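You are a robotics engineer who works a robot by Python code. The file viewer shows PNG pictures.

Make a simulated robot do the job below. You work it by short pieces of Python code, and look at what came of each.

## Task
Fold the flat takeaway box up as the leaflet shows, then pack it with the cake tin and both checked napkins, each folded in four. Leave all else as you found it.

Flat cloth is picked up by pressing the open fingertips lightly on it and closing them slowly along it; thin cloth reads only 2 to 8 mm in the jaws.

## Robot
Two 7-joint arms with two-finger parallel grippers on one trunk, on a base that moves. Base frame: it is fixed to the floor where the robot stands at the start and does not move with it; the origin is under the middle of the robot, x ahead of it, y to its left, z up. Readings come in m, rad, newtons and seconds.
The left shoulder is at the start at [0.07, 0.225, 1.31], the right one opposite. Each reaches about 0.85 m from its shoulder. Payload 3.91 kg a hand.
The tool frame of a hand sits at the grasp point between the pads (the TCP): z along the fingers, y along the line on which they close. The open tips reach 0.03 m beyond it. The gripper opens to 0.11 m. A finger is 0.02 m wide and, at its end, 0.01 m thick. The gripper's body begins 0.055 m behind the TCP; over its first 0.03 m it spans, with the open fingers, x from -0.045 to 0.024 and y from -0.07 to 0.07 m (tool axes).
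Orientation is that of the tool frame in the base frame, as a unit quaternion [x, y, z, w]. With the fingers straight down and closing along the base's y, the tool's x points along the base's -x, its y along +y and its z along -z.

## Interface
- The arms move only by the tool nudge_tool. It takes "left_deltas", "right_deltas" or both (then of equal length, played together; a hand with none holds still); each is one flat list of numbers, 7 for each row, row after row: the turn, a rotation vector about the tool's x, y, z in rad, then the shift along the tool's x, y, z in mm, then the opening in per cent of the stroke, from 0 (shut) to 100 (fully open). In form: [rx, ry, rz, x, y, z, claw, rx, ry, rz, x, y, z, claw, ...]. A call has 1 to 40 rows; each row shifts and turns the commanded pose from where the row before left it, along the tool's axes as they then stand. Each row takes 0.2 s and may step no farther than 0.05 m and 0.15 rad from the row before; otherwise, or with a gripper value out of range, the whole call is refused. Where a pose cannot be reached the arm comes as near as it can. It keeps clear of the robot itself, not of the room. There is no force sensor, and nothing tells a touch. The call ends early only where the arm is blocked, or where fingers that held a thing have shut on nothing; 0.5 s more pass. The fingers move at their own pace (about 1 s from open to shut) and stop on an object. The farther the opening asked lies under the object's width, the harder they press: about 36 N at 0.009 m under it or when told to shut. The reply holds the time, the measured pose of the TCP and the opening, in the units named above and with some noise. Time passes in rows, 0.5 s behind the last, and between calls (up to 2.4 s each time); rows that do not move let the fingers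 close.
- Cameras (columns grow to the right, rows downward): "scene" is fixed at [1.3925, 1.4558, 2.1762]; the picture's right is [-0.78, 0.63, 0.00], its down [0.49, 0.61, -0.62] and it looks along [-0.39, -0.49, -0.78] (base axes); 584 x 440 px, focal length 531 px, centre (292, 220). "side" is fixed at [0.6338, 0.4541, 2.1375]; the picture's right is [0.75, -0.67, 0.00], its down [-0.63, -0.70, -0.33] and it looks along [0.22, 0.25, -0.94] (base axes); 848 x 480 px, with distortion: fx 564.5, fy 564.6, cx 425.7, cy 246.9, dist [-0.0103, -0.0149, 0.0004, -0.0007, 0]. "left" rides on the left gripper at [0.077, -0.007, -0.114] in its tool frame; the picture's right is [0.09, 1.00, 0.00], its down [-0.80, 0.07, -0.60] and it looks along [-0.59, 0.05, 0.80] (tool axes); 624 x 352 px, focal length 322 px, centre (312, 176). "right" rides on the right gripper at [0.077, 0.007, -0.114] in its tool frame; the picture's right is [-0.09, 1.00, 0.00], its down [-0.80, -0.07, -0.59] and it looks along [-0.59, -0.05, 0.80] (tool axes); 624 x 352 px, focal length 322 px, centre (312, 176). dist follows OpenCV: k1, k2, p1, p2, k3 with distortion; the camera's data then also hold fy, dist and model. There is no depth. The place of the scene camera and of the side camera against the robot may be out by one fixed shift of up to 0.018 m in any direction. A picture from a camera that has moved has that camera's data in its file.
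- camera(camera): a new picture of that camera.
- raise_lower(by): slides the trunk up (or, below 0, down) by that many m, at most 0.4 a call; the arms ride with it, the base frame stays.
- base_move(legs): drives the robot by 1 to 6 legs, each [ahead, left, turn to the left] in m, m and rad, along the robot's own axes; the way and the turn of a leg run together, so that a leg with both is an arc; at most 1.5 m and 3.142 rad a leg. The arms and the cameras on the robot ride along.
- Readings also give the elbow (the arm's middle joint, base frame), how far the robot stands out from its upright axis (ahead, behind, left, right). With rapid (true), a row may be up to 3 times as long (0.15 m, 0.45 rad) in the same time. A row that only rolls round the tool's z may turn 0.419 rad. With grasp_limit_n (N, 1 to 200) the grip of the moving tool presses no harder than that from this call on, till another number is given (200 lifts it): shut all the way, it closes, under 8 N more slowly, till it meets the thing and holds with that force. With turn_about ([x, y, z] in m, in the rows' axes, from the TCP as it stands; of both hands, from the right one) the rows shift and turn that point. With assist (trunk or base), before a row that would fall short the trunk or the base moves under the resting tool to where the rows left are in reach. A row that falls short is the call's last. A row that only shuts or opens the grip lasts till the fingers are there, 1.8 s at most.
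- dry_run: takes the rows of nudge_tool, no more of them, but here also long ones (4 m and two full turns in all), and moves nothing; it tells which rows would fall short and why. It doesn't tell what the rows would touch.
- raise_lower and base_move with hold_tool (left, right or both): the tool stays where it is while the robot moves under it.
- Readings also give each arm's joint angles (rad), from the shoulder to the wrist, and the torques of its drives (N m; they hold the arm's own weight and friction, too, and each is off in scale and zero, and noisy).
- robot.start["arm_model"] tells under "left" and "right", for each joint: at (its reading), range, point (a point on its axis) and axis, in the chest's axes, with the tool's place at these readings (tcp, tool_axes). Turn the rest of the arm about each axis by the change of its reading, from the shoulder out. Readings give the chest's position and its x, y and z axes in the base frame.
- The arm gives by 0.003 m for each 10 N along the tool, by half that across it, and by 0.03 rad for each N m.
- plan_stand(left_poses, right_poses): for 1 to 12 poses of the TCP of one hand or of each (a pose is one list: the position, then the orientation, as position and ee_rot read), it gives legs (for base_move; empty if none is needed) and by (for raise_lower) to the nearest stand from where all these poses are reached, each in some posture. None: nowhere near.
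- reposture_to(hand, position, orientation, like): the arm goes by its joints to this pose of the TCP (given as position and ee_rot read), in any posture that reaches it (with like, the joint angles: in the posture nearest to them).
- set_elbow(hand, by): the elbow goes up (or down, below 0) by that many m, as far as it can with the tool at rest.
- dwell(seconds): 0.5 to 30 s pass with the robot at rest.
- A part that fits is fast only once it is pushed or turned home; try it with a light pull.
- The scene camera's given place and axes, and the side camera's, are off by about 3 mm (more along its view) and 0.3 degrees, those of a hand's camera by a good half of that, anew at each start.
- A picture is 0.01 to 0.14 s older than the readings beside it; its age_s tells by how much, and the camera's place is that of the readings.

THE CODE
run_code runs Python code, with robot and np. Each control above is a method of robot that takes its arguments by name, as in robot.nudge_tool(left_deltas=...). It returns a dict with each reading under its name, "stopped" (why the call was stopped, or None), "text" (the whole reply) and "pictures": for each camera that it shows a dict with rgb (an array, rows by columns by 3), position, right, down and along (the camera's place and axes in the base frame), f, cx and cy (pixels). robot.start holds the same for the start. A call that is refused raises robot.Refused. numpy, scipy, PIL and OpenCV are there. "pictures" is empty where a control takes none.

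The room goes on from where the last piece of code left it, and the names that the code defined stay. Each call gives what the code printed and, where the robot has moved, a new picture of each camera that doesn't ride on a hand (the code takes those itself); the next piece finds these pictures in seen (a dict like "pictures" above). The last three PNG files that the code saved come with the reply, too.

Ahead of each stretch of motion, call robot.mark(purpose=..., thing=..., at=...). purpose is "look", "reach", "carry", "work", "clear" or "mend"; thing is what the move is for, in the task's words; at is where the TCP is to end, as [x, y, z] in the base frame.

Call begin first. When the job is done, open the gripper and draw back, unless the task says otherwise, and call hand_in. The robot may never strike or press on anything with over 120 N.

Request:
begin()

```text
The code runs in /workdir/runs/start0.
time_s: 0.0
left_position: [0.4321, 0.4385, 1.0522]
left_ee_rot: [0.0, 1.0, -0.001, -0.001]
left_finger_gap: 0.11
left_joint angles: [-0.522, 2.098, 0.192, 1.81, -1.082, 0.346, 2.087]
left_joint torques: [8.13, 7.88, 5.63, -2.03, -0.09, -0.03, 0.06]
left_elbow: [0.164, 0.482, 1.434]
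right_position: [0.4425, 0.0416, 1.0745]
right_ee_rot: [-0.002, 1.0, 0.0, -0.002]
right_finger_gap: 0.11
right_joint angles: [1.766, 0.108, -1.702, 1.564, -1.461, 0.195, 3.021]
right_joint torques: [18.75, 0.36, 9.27, -1.98, -0.23, -0.27, -0.16]
right_elbow: [0.365, -0.238, 1.366]
trunk travel left (down, up): [-0.805, 0.135]
robot x, y, heading: [-0.0012, 0.0018, 0.0]
stands out: [0.49, 0.26, 0.56, 0.29]
chest position: [0.0053, 0.0027, 1.3102]
chest axes: [[1.0, 0.0, -0.004], [0.0, 1.0, -0.0021], [0.004, 0.0021, 1.0]]
at 0 s; pictures: scene, side
```

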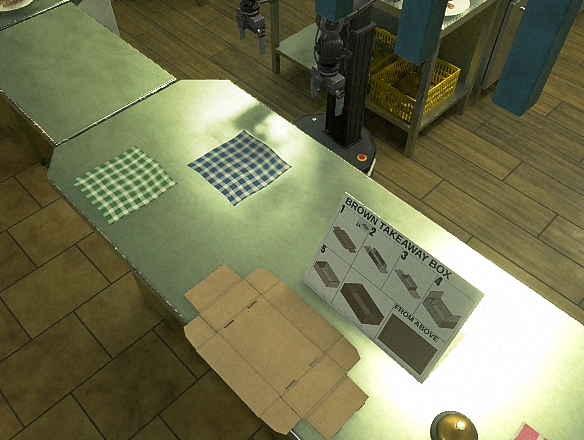

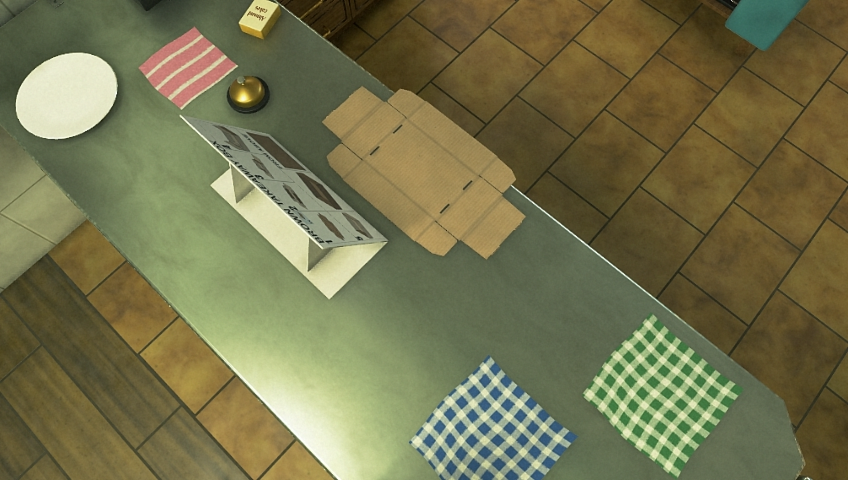

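```python
import numpy as np, cv2, os, json
from PIL import Image
print(os.getcwd())
s=robot.start
for k,v in s.items():
    if k not in('pictures',): print(k, v)
for k,v in s['pictures'].items():
    print(k,{a:b for a,b in v.items() if a!='rgb'})
def save(name,rgb,scale=1,box=None):
    im=rgb
    if box is not None:
        x0,y0,x1,y1=box; im=im[y0:y1,x0:x1]
    im=cv2.resize(im,None,fx=scale,fy=scale,interpolation=cv2.INTER_CUBIC)
    Image.fromarray(im).save(name)
save('a.png',s['pictures']['scene']['rgb'],5,(290,180,500,395))
l=robot.camera(camera='left'); r=robot.camera(camera='right')
save('l.png',l['pictures']['left']['rgb'],2)
save('r.png',r['pictures']['right']['rgb'],2)
print(l['text'])
```

```text
/workdir/runs/start0
stopped None
text time_s: 0.0
left_position: [0.4321, 0.4385, 1.0522]
left_ee_rot: [0.0, 1.0, -0.001, -0.001]
left_finger_gap: 0.11
left_joint angles: [-0.522, 2.098, 0.192, 1.81, -1.082, 0.346, 2.087]
left_joint torques: [8.13, 7.88, 5.63, -2.03, -0.09, -0.03, 0.06]
left_elbow: [0.164, 0.482, 1.434]
right_position: [0.4425, 0.0416, 1.0745]
right_ee_rot: [-0.002, 1.0, 0.0, -0.002]
right_finger_gap: 0.11
right_joint angles: [1.766, 0.108, -1.702, 1.564, -1.461, 0.195, 3.021]
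right_joint torques: [18.75, 0.36, 9.27, -1.98, -0.23, -0.27, -0.16]
right_elbow: [0.365, -0.238, 1.366]
trunk travel left (down, up): [-0.805, 0.135]
robot x, y, heading: [-0.0012, 0.0018, 0.0]
stands out: [0.49, 0.26, 0.56, 0.29]
chest position: [0.0053, 0.0027, 1.3102]
chest axes: [[1.0, 0.0, -0.004], [0.0, 1.0, -0.0021], [0.004, 0.0021, 1.0]]
time_s 0.0
left_position [0.4321, 0.4385, 1.0522]
left_ee_rot [0.0, 1.0, -0.001, -0.001]
left_finger_gap 0.11
left_joint angles [-0.522, 2.098, 0.192, 1.81, -1.082, 0.346, 2.087]
left_joint torques [8.13, 7.88, 5.63, -2.03, -0.09, -0.03, 0.06]
left_elbow [0.164, 0.482, 1.434]
right_position [0.4425, 0.0416, 1.0745]
right_ee_rot [-0.002, 1.0, 0.0, -0.002]
right_finger_gap 0.11
right_joint angles [1.766, 0.108, -1.702, 1.564, -1.461, 0.195, 3.021]
right_joint torques [18.75, 0.36, 9.27, -1.98, -0.23, -0.27, -0.16]
right_elbow [0.365, -0.238, 1.366]
trunk travel left (down, up) [-0.805, 0.135]
robot x, y, heading [-0.0012, 0.0018, 0.0]
stands out [0.49, 0.26, 0.56, 0.29]
chest position [0.0053, 0.0027, 1.3102]
chest axes [[1.0, 0.0, -0.004], [0.0, 1.0, -0.0021], [0.004, 0.0021, 1.0]]
arm_model {'left': {'at': [-0.52168, 2.09719, 0.19129, 1.81008, -1.08141, 0.34575, 2.08776], 'range': [[-1.15192, 2.96706], [-0.40143, 2.56563], [-2.56563, 2.56563], [0.03491, 2.51327], [-1.46608, 1.46608], [-2.00713, 2.00713], [-3.00197, 3.00197]], 'point': [[0.0647, 0.1523, 0.0008], [0.0647, 0.2223, 0.0009], [0.0871, 0.3, 0.0404], [0.158, 0.4795, 0.1256], [0.4092, 0.4112, 0.0079], [0.4223, 0.4335, -0.0625], [0.4227, 0.4337, -0.1175]], 'axis': [[0.0, -1.0, -0.0021], [0.869, 0.001, -0.4948], [-0.2485, -0.8637, -0.4384], [-0.2547, 0.4949, -0.8308], [-0.463, -0.8167, -0.3445], [-0.8691, 0.4947, -0.0046], [-0.007, -0.0029, 1.0]], 'slides': [False, False,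 False, False, False, False, False], 'tcp': [0.4236, 0.4341, -0.2525], 'tool_axes': [[-1.0, 0.0006, -0.007], [0.0005, 1.0, 0.0029], [0.007, 0.0029, -1.0]]}, 'right': {'at': [1.76662, 0.10838, -1.70135, 1.56434, -1.46154, 0.19513, 3.02169], 'range': [[-1.15192, 2.96706], [-0.40143, 2.56563], [-2.56563, 2.56563], [0.03491, 2.51327], [-1.46608, 1.46608], [-2.00713, 2.00713], [-3.00197, 3.00197]], 'point': [[0.0647, -0.1577, 0.0001], [0.0647, -0.2277, 0.0], [0.1524, -0.2375, 0.0177], [0.3597, -0.2406, 0.057], [0.4182, 0.0379, 0.0317], [0.433, 0.0365, -0.0419], [0.4333, 0.0367, -0.0969]], 'axis': [[0.0, -1.0, -0.0021], [0.1985, 0.002, -0.9801], [0.9743, -0.1086, 0.1972], [-0.1831, 0.1274, 0.9748], [0.9735, -0.115, 0.1978], [0.1165, 0.9932, 0.004], [0.0045, 0.0035, -1.0]], 'slides': [False, False, False, False, False, False, False], 'tcp': [0.4339, 0.0371, -0.2318], 'tool_axes': [[-1.0, -0.0031, -0.0045], [-0.0031, 1.0, 0.0035], [0.0045, 0.0035, -1.0]]}}
scene {'position': array([1.3925, 1.4558, 2.1762]), 'right': array([-0.7797,  0.6262,  0.    ]), 'down': array([ 0.49  ,  0.6101, -0.6227]), 'along': array([-0.3899, -0.4855, -0.7825]), 'f': 530.8, 'cx': 292.0, 'cy': 220.0, 'age_s': 0.076}
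right {'position': array([0.3663, 0.0486, 1.1887]), 'right': array([ 0.0832,  0.9965, -0.0017]), 'down': array([ 0.8037, -0.0661,  0.5914]), 'along': array([ 0.5893, -0.0506, -0.8063]), 'f': 321.7, 'cx': 312.0, 'cy': 176.0, 'age_s': 0.077}
left {'position': array([0.3548, 0.4321, 1.1668]), 'right': array([-0.0892,  0.996 , -0.0016]), 'down': array([0.8016, 0.0729, 0.5933]), 'along': array([ 0.5911,  0.0517, -0.805 ]), 'f': 321.7, 'cx': 312.0, 'cy': 176.0, 'age_s': 0.092}
side {'position': array([0.6338, 0.4541, 2.1375]), 'right': array([ 0.7452, -0.6668,  0.    ]), 'down': array([-0.6286, -0.7026, -0.3334]), 'along': array([ 0.2223,  0.2485, -0.9428]), 'f': 564.5, 'cx': 425.7, 'cy': 246.9, 'fy': 564.6, 'dist': array([-0.0103, -0.0149,  0.0004, -0.0007,  0.    ]), 'model': 'radial', 'age_s': 0.088}
taken
at 0 s; pictures: a.png, l.png, r.png
```

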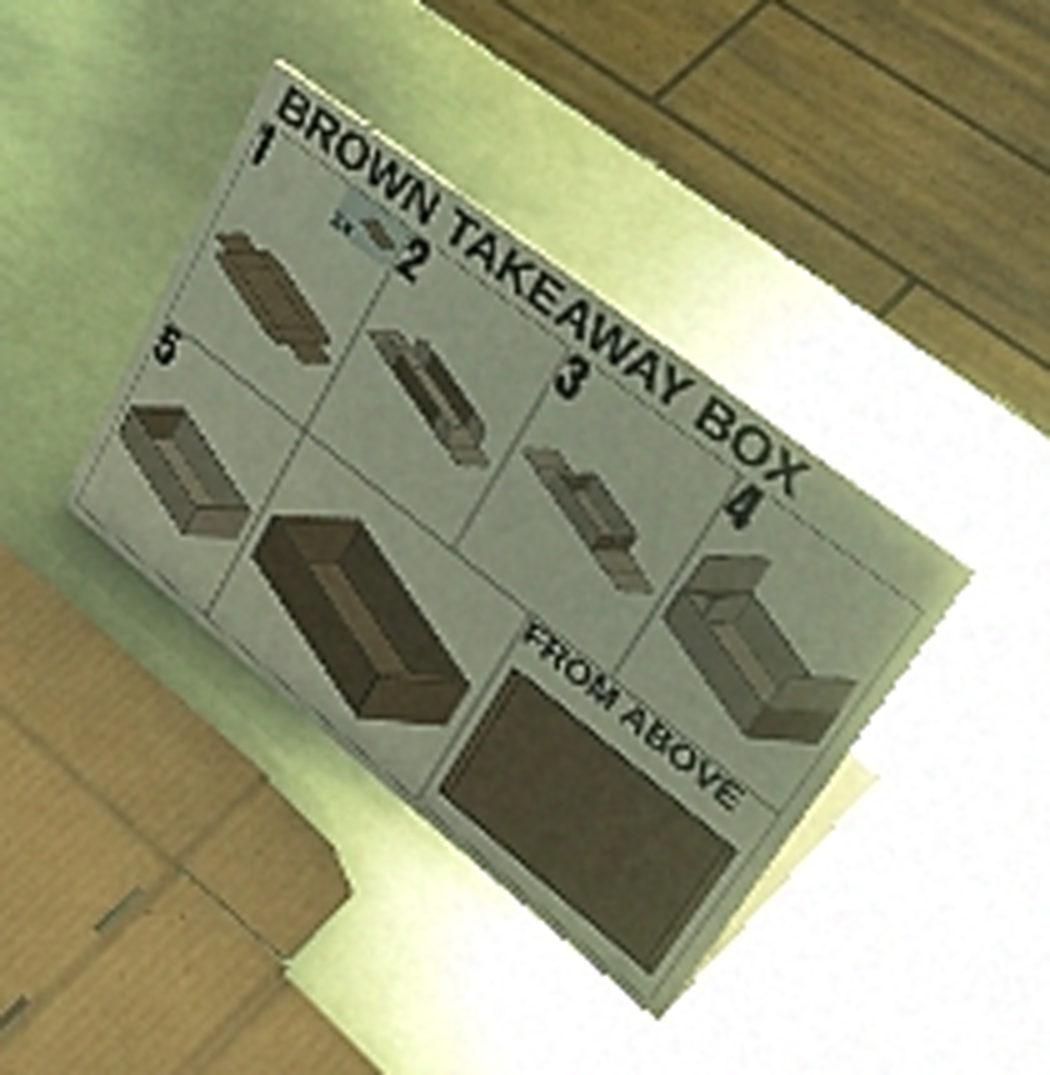

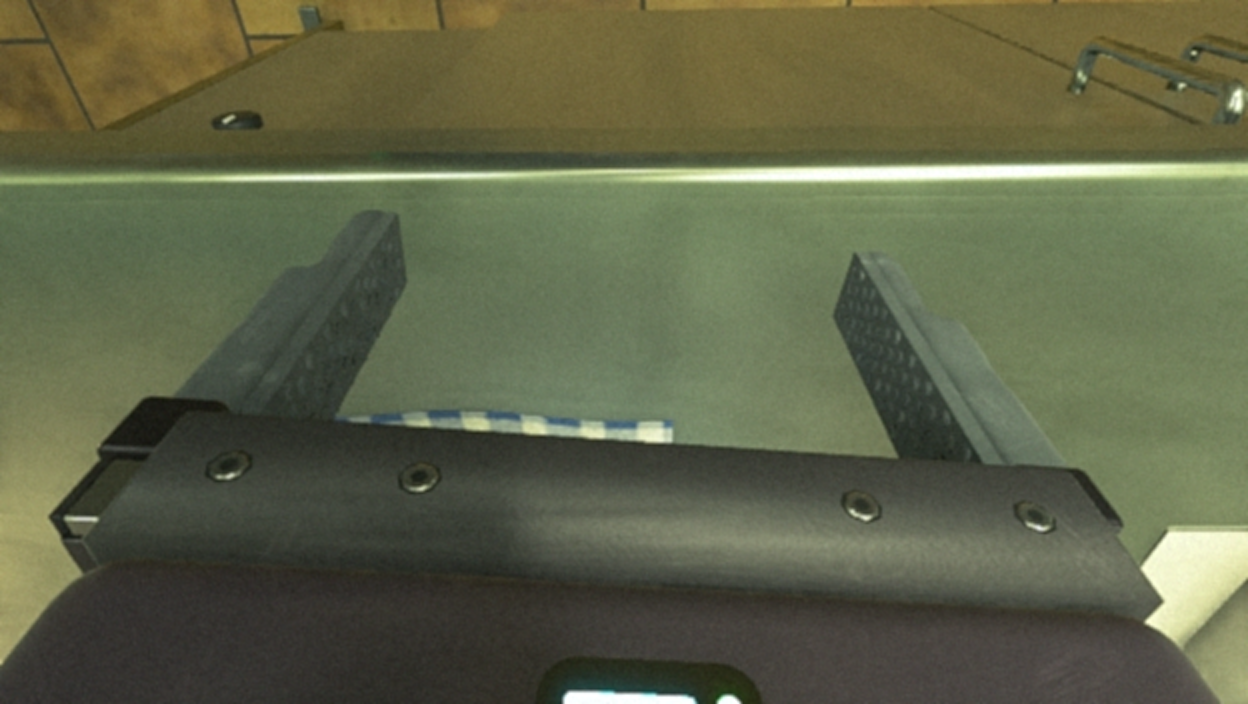

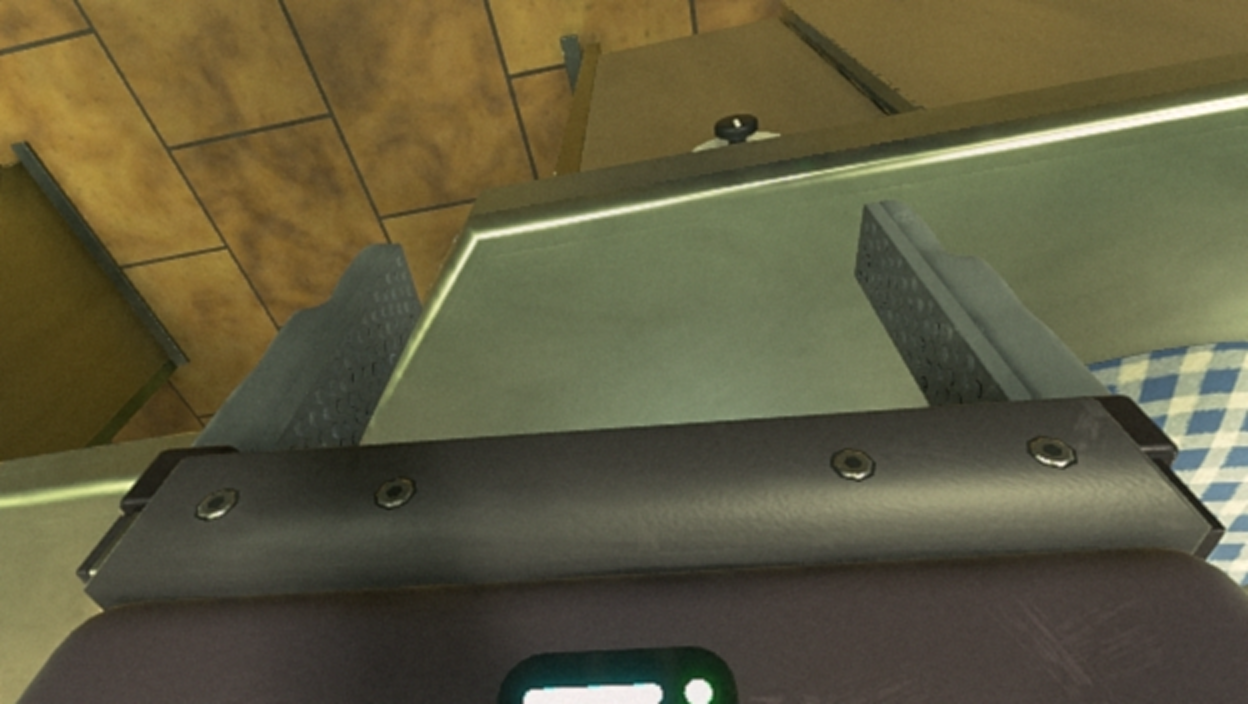

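```python
from scipy.spatial.transform import Rotation as Rot
def camK(p):
    return np.array([[p['f'],0,p['cx']],[0,p.get('fy',p['f']),p['cy']],[0,0,1.]])
def camR(p):
    R=np.array([p['right'],p['down'],p['along']],float)
    u,_,vt=np.linalg.svd(R); return u@vt
def ray(p,uv):
    uv=np.array(uv,float).reshape(-1,1,2)
    d=np.array(p.get('dist',np.zeros(5)),float)
    n=cv2.undistortPoints(uv,camK(p),d).reshape(-1,2)
    v=np.c_[n,np.ones(len(n))]@camR(p)
    return v/np.linalg.norm(v,axis=1,keepdims=True)
def proj(p,X):
    X=np.array(X,float).reshape(-1,3)
    c=(X-p['position'])@camR(p).T
    x=c[:,0]/c[:,2]; y=c[:,1]/c[:,2]
    if 'dist' in p:
        k1,k2,p1,p2,k3=p['dist']; r2=x*x+y*y
        f=1+k1*r2+k2*r2**2+k3*r2**3
        x,y=x*f+2*p1*x*y+p2*(r2+2*x*x), y*f+p1*(r2+2*y*y)+2*p2*x*y
    o=np.c_[p['f']*x+p['cx'],p.get('fy',p['f'])*y+p['cy']]
    o[c[:,2]<=0]=-1e4
    return o
def onz(p,uv,z):
    v=ray(p,uv); t=(z-p['position'][2])/v[:,2]
    return p['position']+v*t[:,None]
def tri(obs):
    A=np.zeros((3,3));b=np.zeros(3)
    for p,uv in obs:
        v=ray(p,uv)[0]; M=np.eye(3)-np.outer(v,v); A+=M;b+=M@p['position']
    X=np.linalg.solve(A,b)
    return X,[np.round(proj(p,X)[0]-uv,1) for p,uv in obs]
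def ortho(p,z,xr,yr,res=0.002,grid=0.1):
    # image: up=+x, left=+y
    xs=np.arange(xr[1],xr[0],-res); ys=np.arange(yr[1],yr[0],-res)
    X,Y=np.meshgrid(xs,ys,indexing='ij')
    uv=proj(p,np.c_[X.ravel(),Y.ravel(),np.full(X.size,z)]).astype(np.float32).reshape(X.shape+(2,))
    im=cv2.remap(p['rgb'],uv[...,0],uv[...,1],cv2.INTER_CUBIC).copy()
    if grid:
        for x in np.arange(np.ceil(xr[0]/grid)*grid,xr[1],grid):
            r=int(round((xr[1]-x)/res)); cv2.line(im,(0,r),(12,r),(255,0,0),1); cv2.putText(im,'%.2f'%x,(14,r+4),0,0.4,(255,255,0),1)
            for y in np.arange(np.ceil(yr[0]/grid)*grid,yr[1],grid):
                c=int(round((yr[1]-y)/res)); cv2.drawMarker(im,(c,r),(255,0,0),cv2.MARKER_CROSS,5,1)
        for y in np.arange(np.ceil(yr[0]/grid)*grid,yr[1],grid):
            c=int(round((yr[1]-y)/res)); cv2.line(im,(c,0),(c,12),(255,0,0),1); cv2.putText(im,'%.2f'%y,(c-14,24),0,0.4,(255,255,0),1)
    return im
S0=s['pictures']['scene'];D0=s['pictures']['side']
for a,b in [((245,130),(410,441)),((291,167),(490,357)),((233,205),(577,436)),((136,146),(679,475)),((177,181),(584,394)),((110,223),(653,315)),((74,179),(740,390)),((344,191),(321,248)),((484,294),(181,115)),((303,281),(387,242))]:
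    print(tri([(S0,a),(D0,b)]))
save('a.png',S0['rgb'],2); save('b.png',D0['rgb'],2)
```

```text
(array([0.67776102, 0.44426383, 1.07844222]), [array([22.2, -2.5]), array([37.7, -7.7])])
(array([0.77097126, 0.54853184, 1.066419  ]), [array([-27.6,  -4.2]), array([-43.5,  -1.6])])
(array([0.84874222, 0.30040904, 0.73948576]), [array([-24.8,  -6.5]), array([-39.9,  -2.7])])
(array([0.97670282, 0.07076196, 0.90400945]), [array([-1.5, -0.4]), array([-2.7,  0.1])])
(array([0.95170712, 0.30922698, 0.90933963]), [array([-0.5, -0.1]), array([-0.8,  0.1])])
(array([1.19787897, 0.32096426, 0.89661391]), [array([-0.2, -0. ]), array([-0.3,  0. ])])
(array([1.20730693, 0.09020995, 0.90735988]), [array([-0.3, -0.1]), array([-0.5,  0. ])])
(array([0.72146721, 0.83637686, 1.16084609]), [array([ 0.9, -0.1]), array([ 1.3, -0. ])])
(array([0.68535785, 1.25165428, 1.15707799]), [array([-0.2,  0.1]), array([-0.3, -0. ])])
(array([0.86746834, 0.85151782, 0.89386578]), [array([-0.,  0.]), array([-0.1,  0. ])])
at 0 s; pictures: a.png, b.png
```

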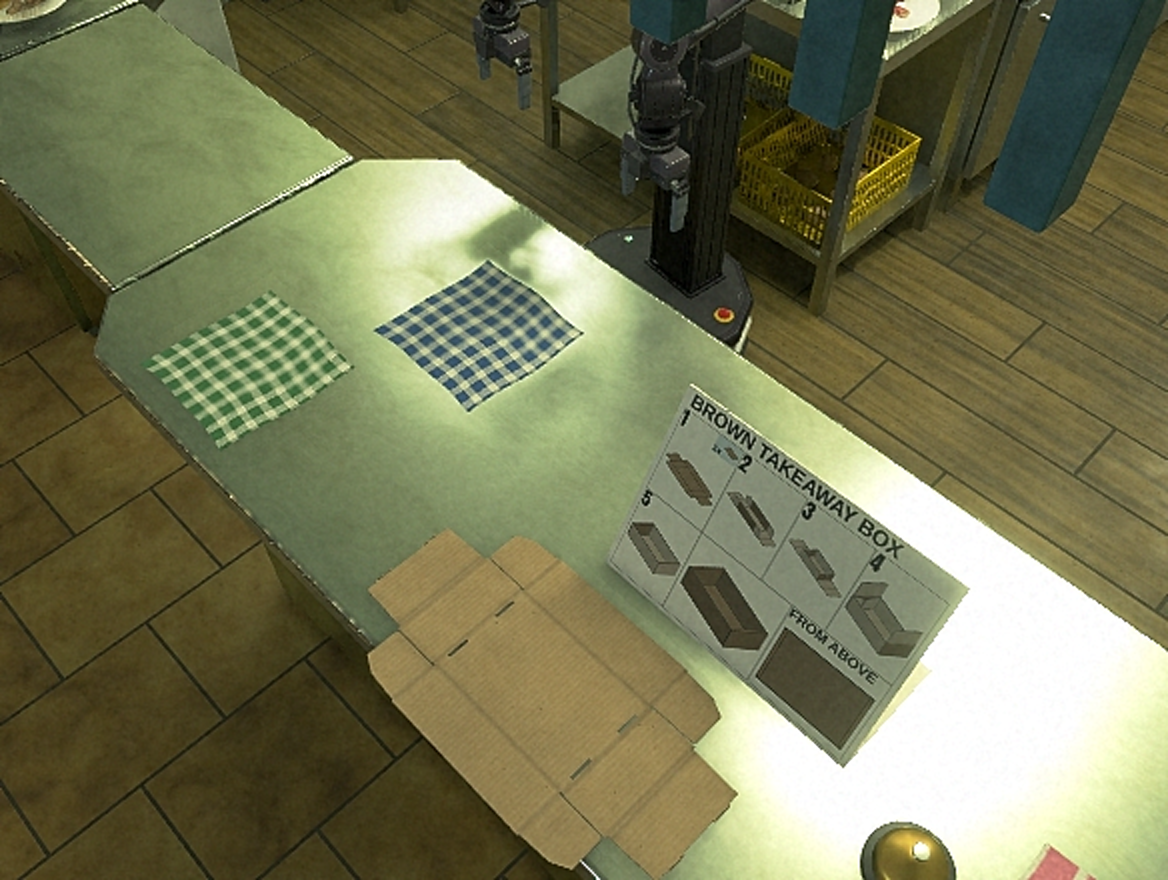

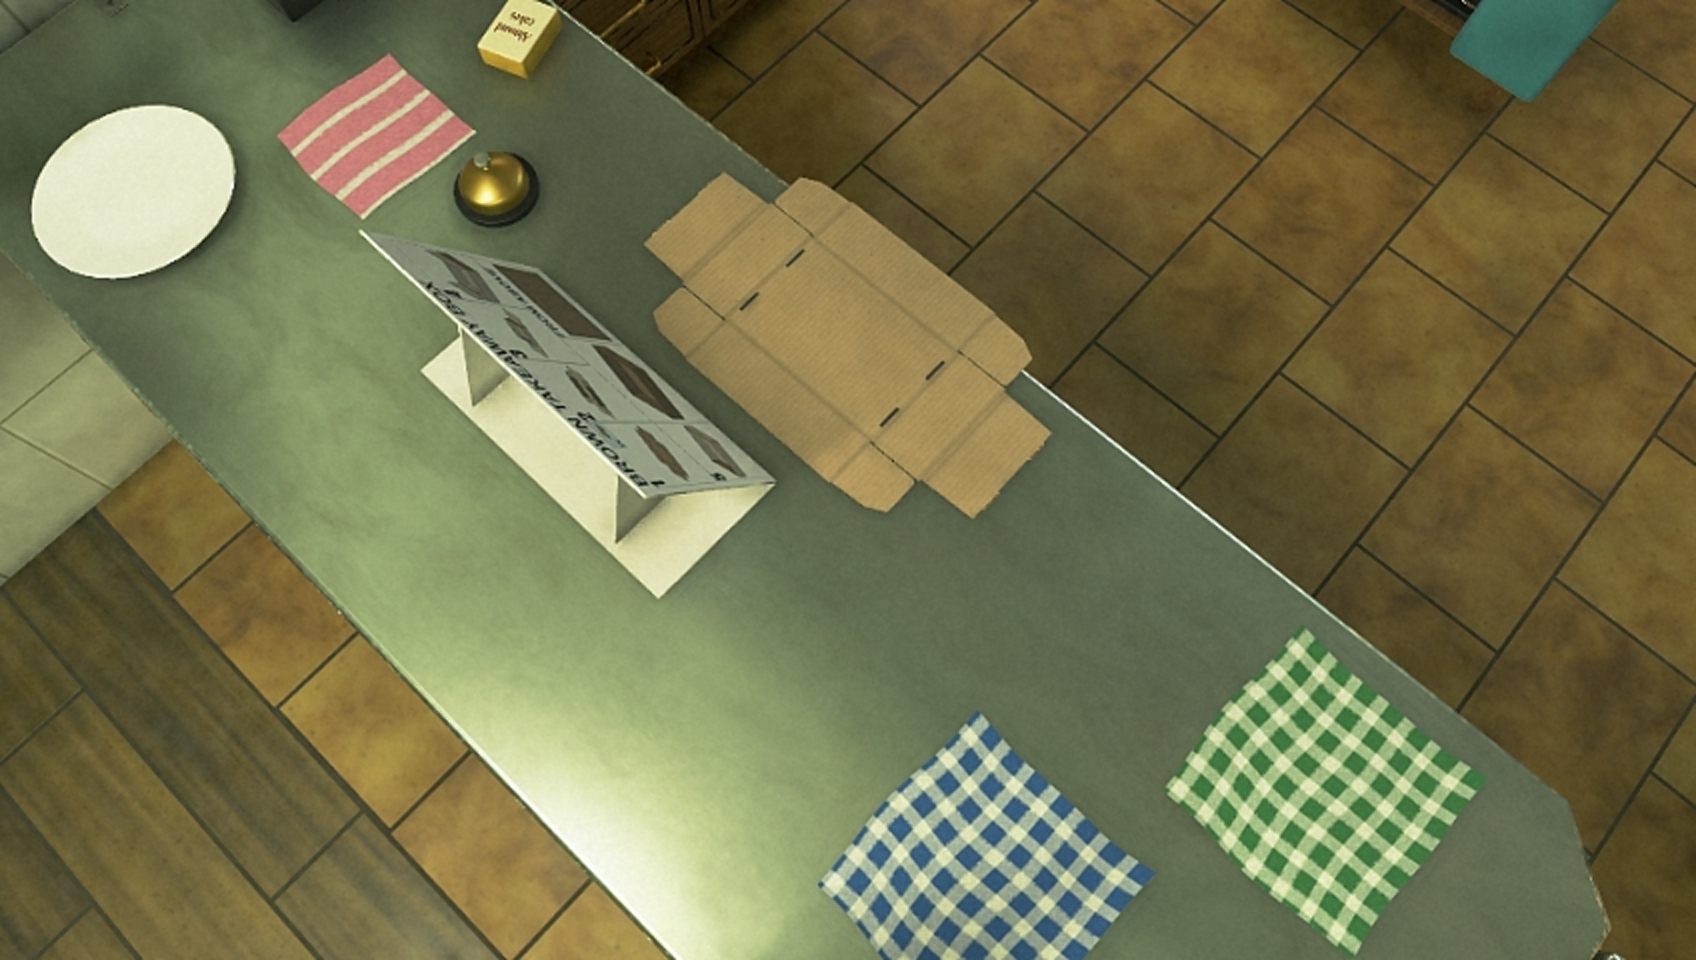

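```python
Image.fromarray(ortho(S0,0.9,(0.2,1.6),(-1.0,1.9),0.002)).save('a.png')
Image.fromarray(ortho(D0,0.9,(0.2,2.0),(-0.2,2.3),0.002)).save('b.png')
A=ortho(S0,0.0,(-2.0,2.6),(-3.0,3.0),0.005,0.5);B=ortho(D0,0.0,(-2.0,2.6),(-3.0,3.0),0.005,0.5)
Image.fromarray(np.maximum(A,B)).save('c.png')
```

```text
at 0 s; pictures: a.png, b.png, c.png
```

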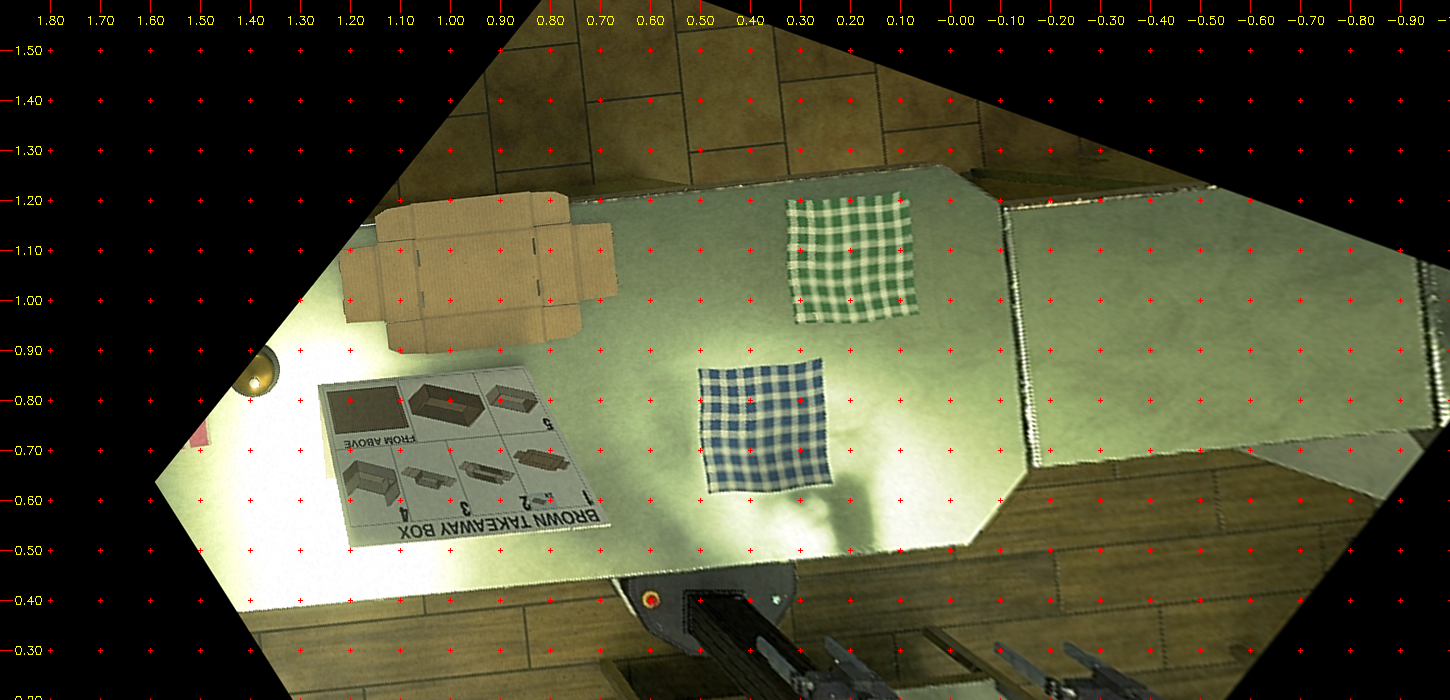

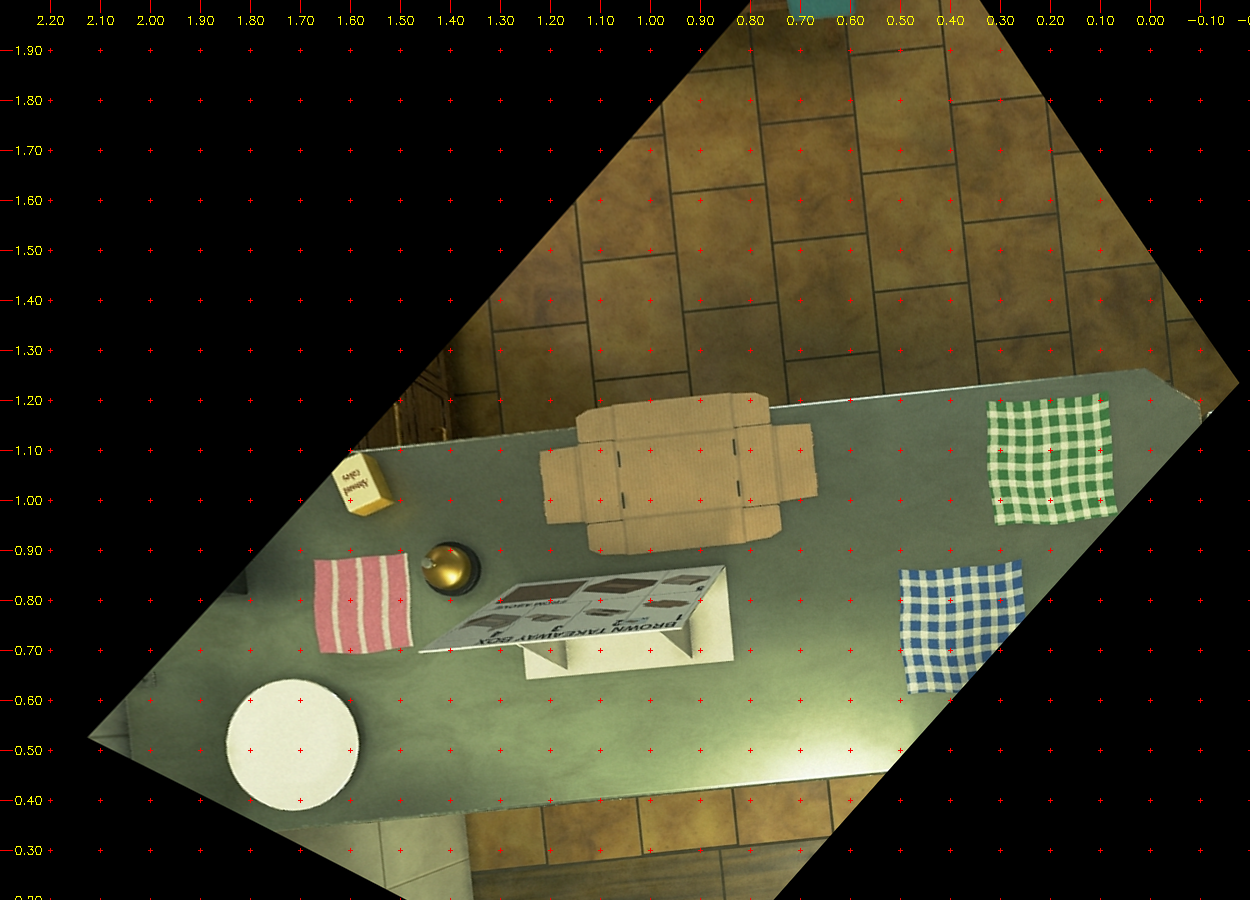

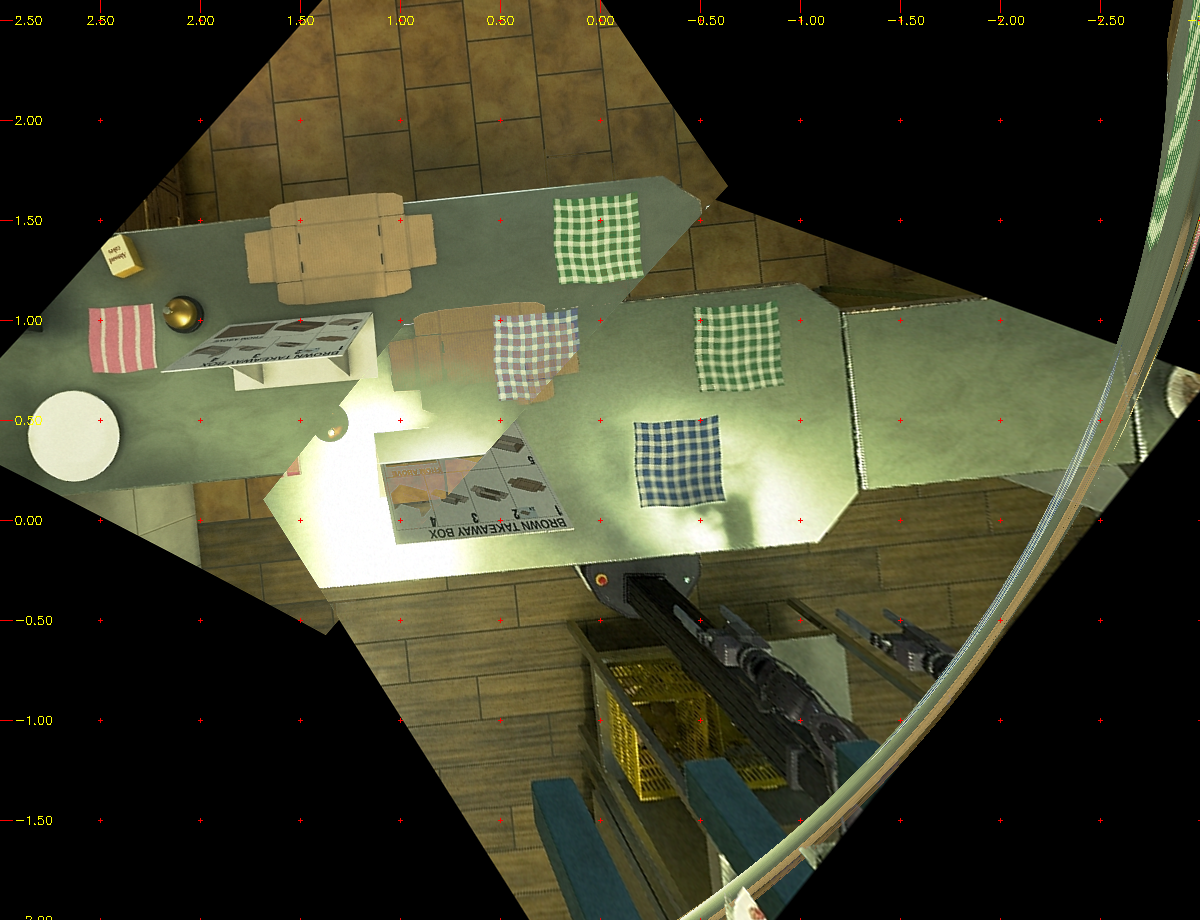

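```python
L0=l['pictures']['left'];R0=r['pictures']['right']
print(onz(L0,[(155,5),(160,14)],0), onz(R0,[(285,20),(290,45),(10,72),(90,182)],0))
print(onz(L0,[(10,89),(310,88),(600,85)],0.9), onz(R0,[(238,118),(610,52),(182,220)],0.9))
A=ortho(L0,0.0,(-0.5,2.0),(-1.5,2.0),0.004,0.25);B=ortho(R0,0.0,(-0.5,2.0),(-1.5,2.0),0.004,0.25)
Image.fromarray(B).save('a.png')
save('b.png',S0['rgb'],6,(0,0,200,190))
save('c.png',cv2.convertScaleAbs(R0['rgb'][::-1,::-1],alpha=1.6),2.5)
print(robot.plan_stand(left_poses=[[1.02,1.56,0.93,0,1,0,0]]))
```

```text
[[ 0.57212871 -0.06099124  0.        ]
 [ 0.59765175 -0.04986929  0.        ]] [[ 0.57573694 -0.0625195   0.        ]
 [ 0.65729314 -0.05564169  0.        ]
 [ 0.66629084 -1.10283197  0.        ]
 [ 1.18481482 -1.05831861  0.        ]]
[[0.48159746 0.1821442  0.9       ]
 [0.45750449 0.43914943 0.9       ]
 [0.43267926 0.6847937  0.9       ]] [[ 0.50082389 -0.03615068  0.9       ]
 [ 0.46567724  0.29886827  0.9       ]
 [ 0.63141296 -0.13555973  0.9       ]]
{'stopped': None, 'text': 'legs: None\nby: None', 'legs': None, 'by': None, 'pictures': {}}
at 0 s; pictures: scene, side, a.png, b.png, c.png
```

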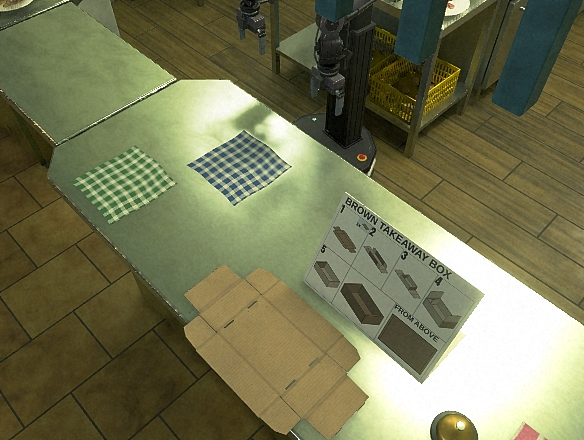

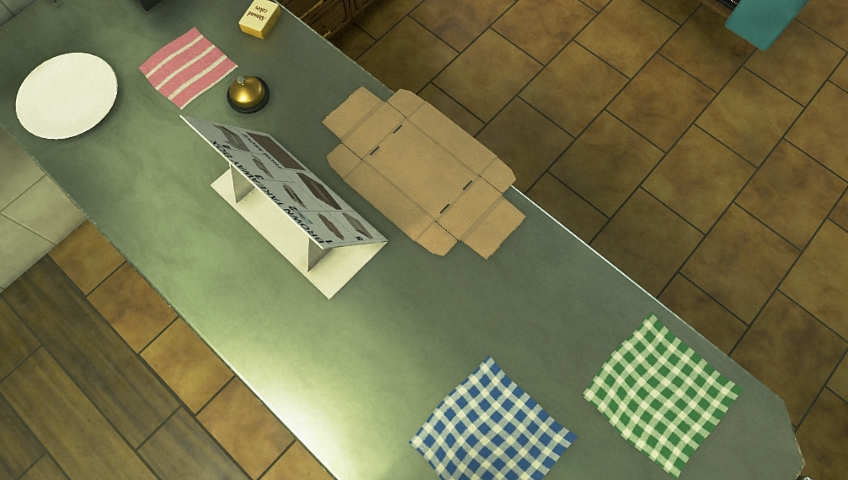

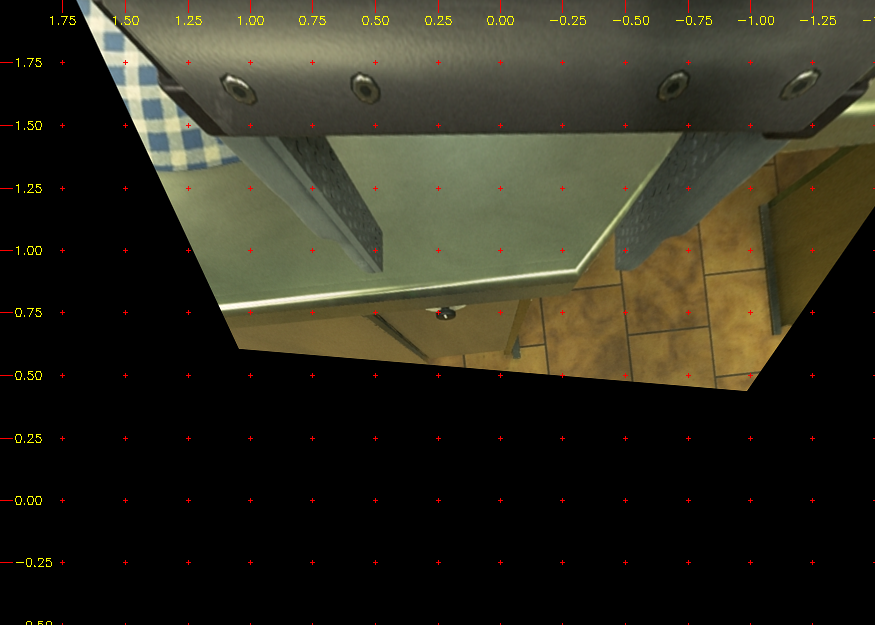

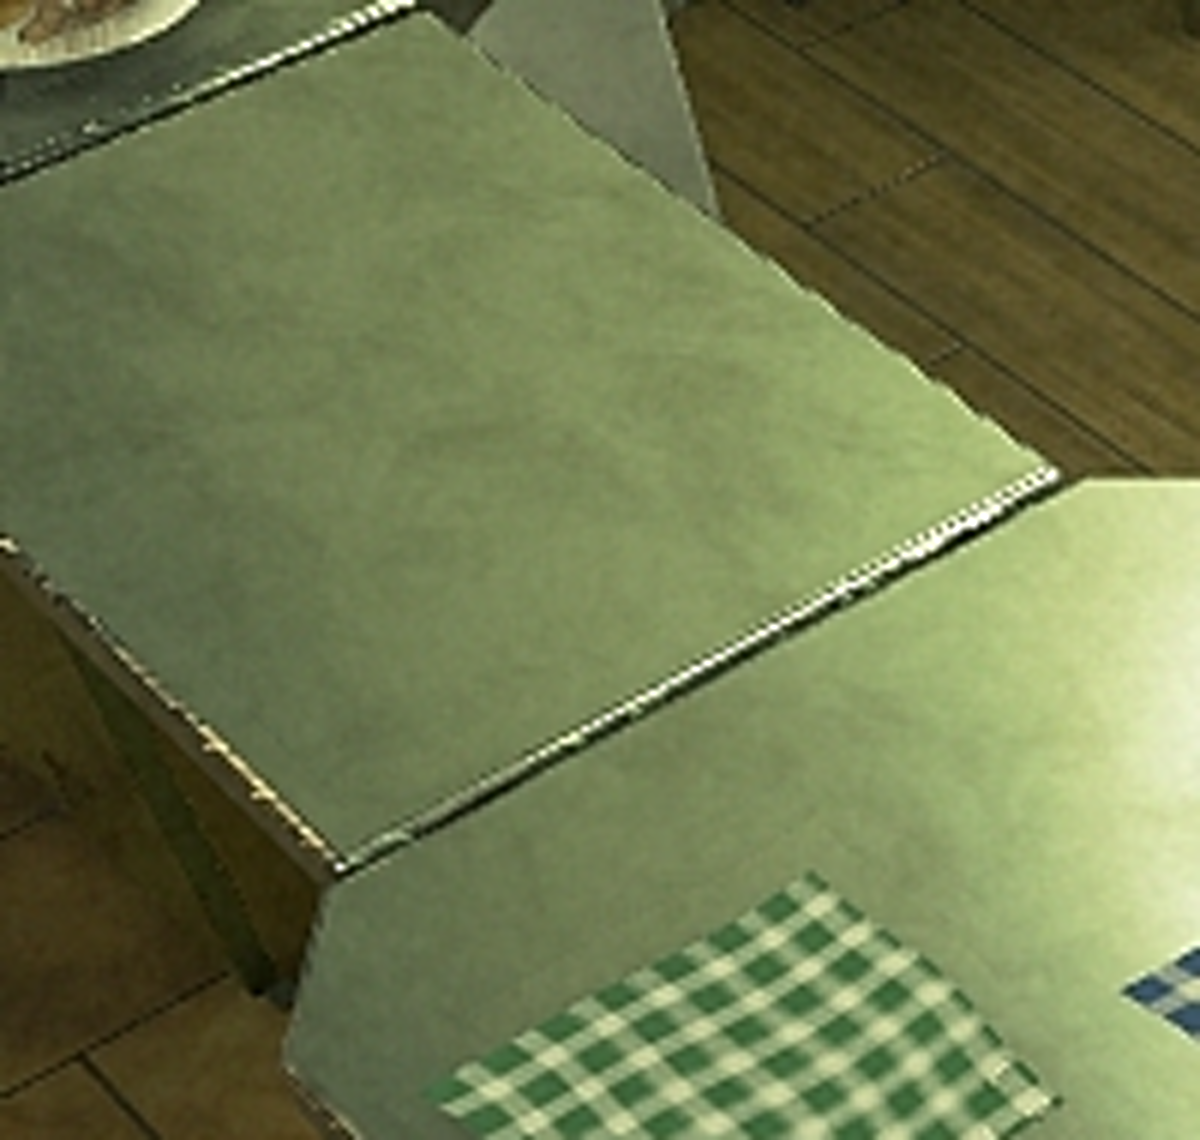

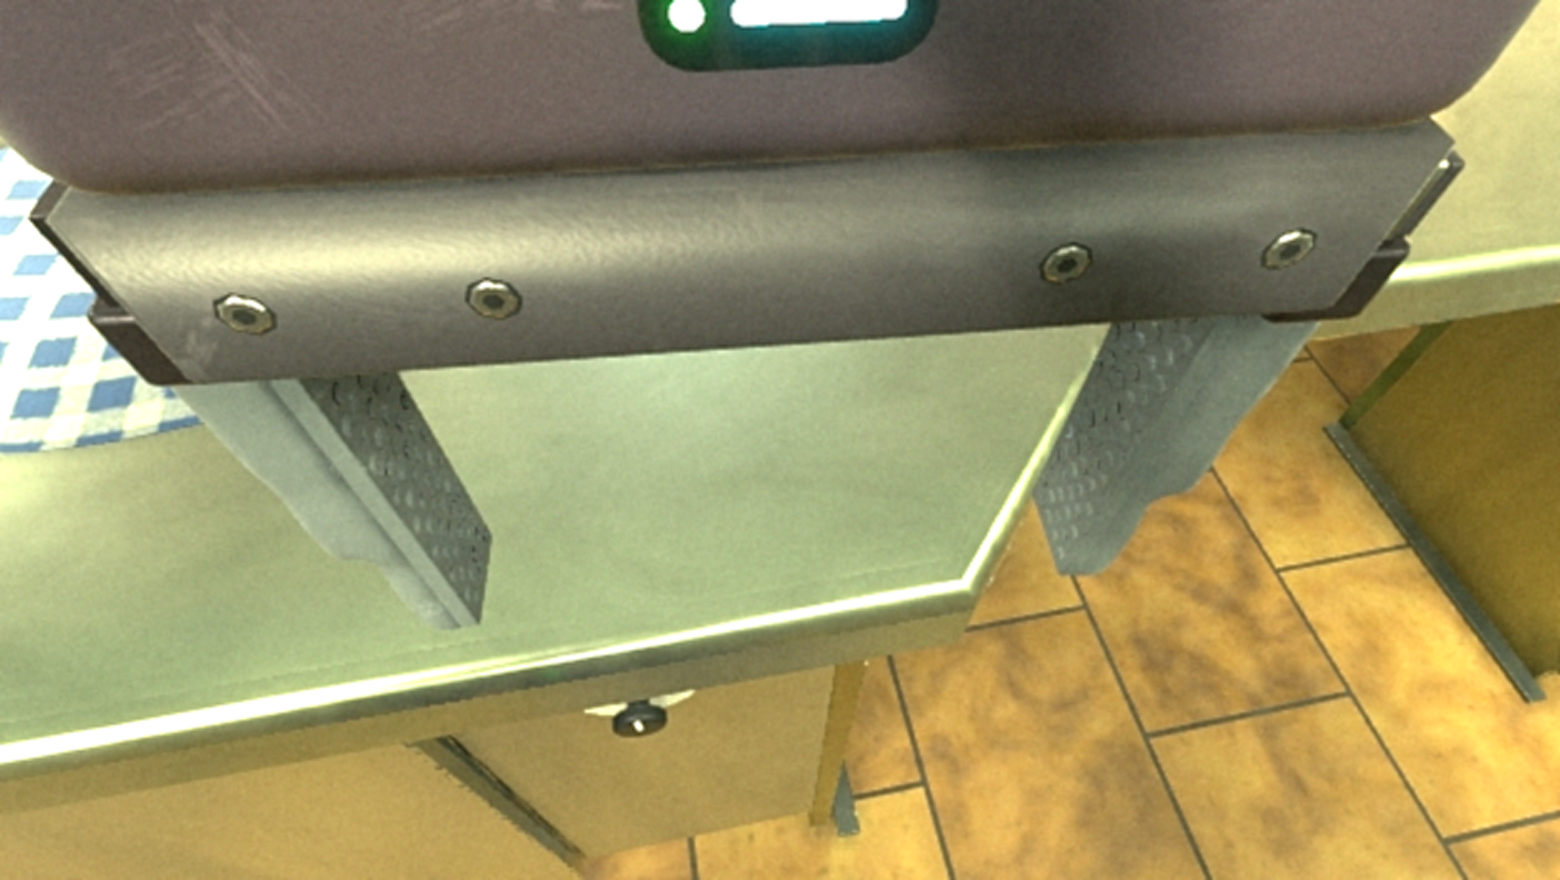

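```python
for P in [[0.75,0.38,0.93],[1.08,0.2,0.93],[1.19,0.2,0.93],[1.05,0.7,0.93],[1.05,0.95,0.93],[1.2,0.95,0.93],[0.6,1.0,0.93],[0.6,1.5,0.93],[0.9,1.5,0.93]]:
    print(P, robot.plan_stand(left_poses=[P+[0,1,0,0]])['text'].replace('\n',' '))
print([m for m in dir(robot) if not m.startswith('_')])
save('b.png',S0['rgb'],4,(230,0,584,200))
save('c.png',D0['rgb'],4,(0,0,380,260))
```

```text
[0.75, 0.38, 0.93] legs: [[0.225, 0.0, 0.0]] by: 0.0
[1.08, 0.2, 0.93] legs: [[0.675, -0.375, 0.0]] by: 0.0
[1.19, 0.2, 0.93] legs: [[0.675, -0.375, 0.0], [0.0, 0.0, -0.262]] by: -0.2
[1.05, 0.7, 0.93] legs: None by: None
[1.05, 0.95, 0.93] legs: None by: None
[1.2, 0.95, 0.93] legs: None by: None
[0.6, 1.0, 0.93] legs: [[0.225, 0.375, 0.0]] by: -0.1
[0.6, 1.5, 0.93] legs: [[0.15, 0.975, 0.0]] by: 0.0
[0.9, 1.5, 0.93] legs: [[0.15, 1.125, 0.0], [0.0, 0.0, -0.524]] by: -0.2
['Refused', 'start']
at 0 s; pictures: scene, side, b.png, c.png
```

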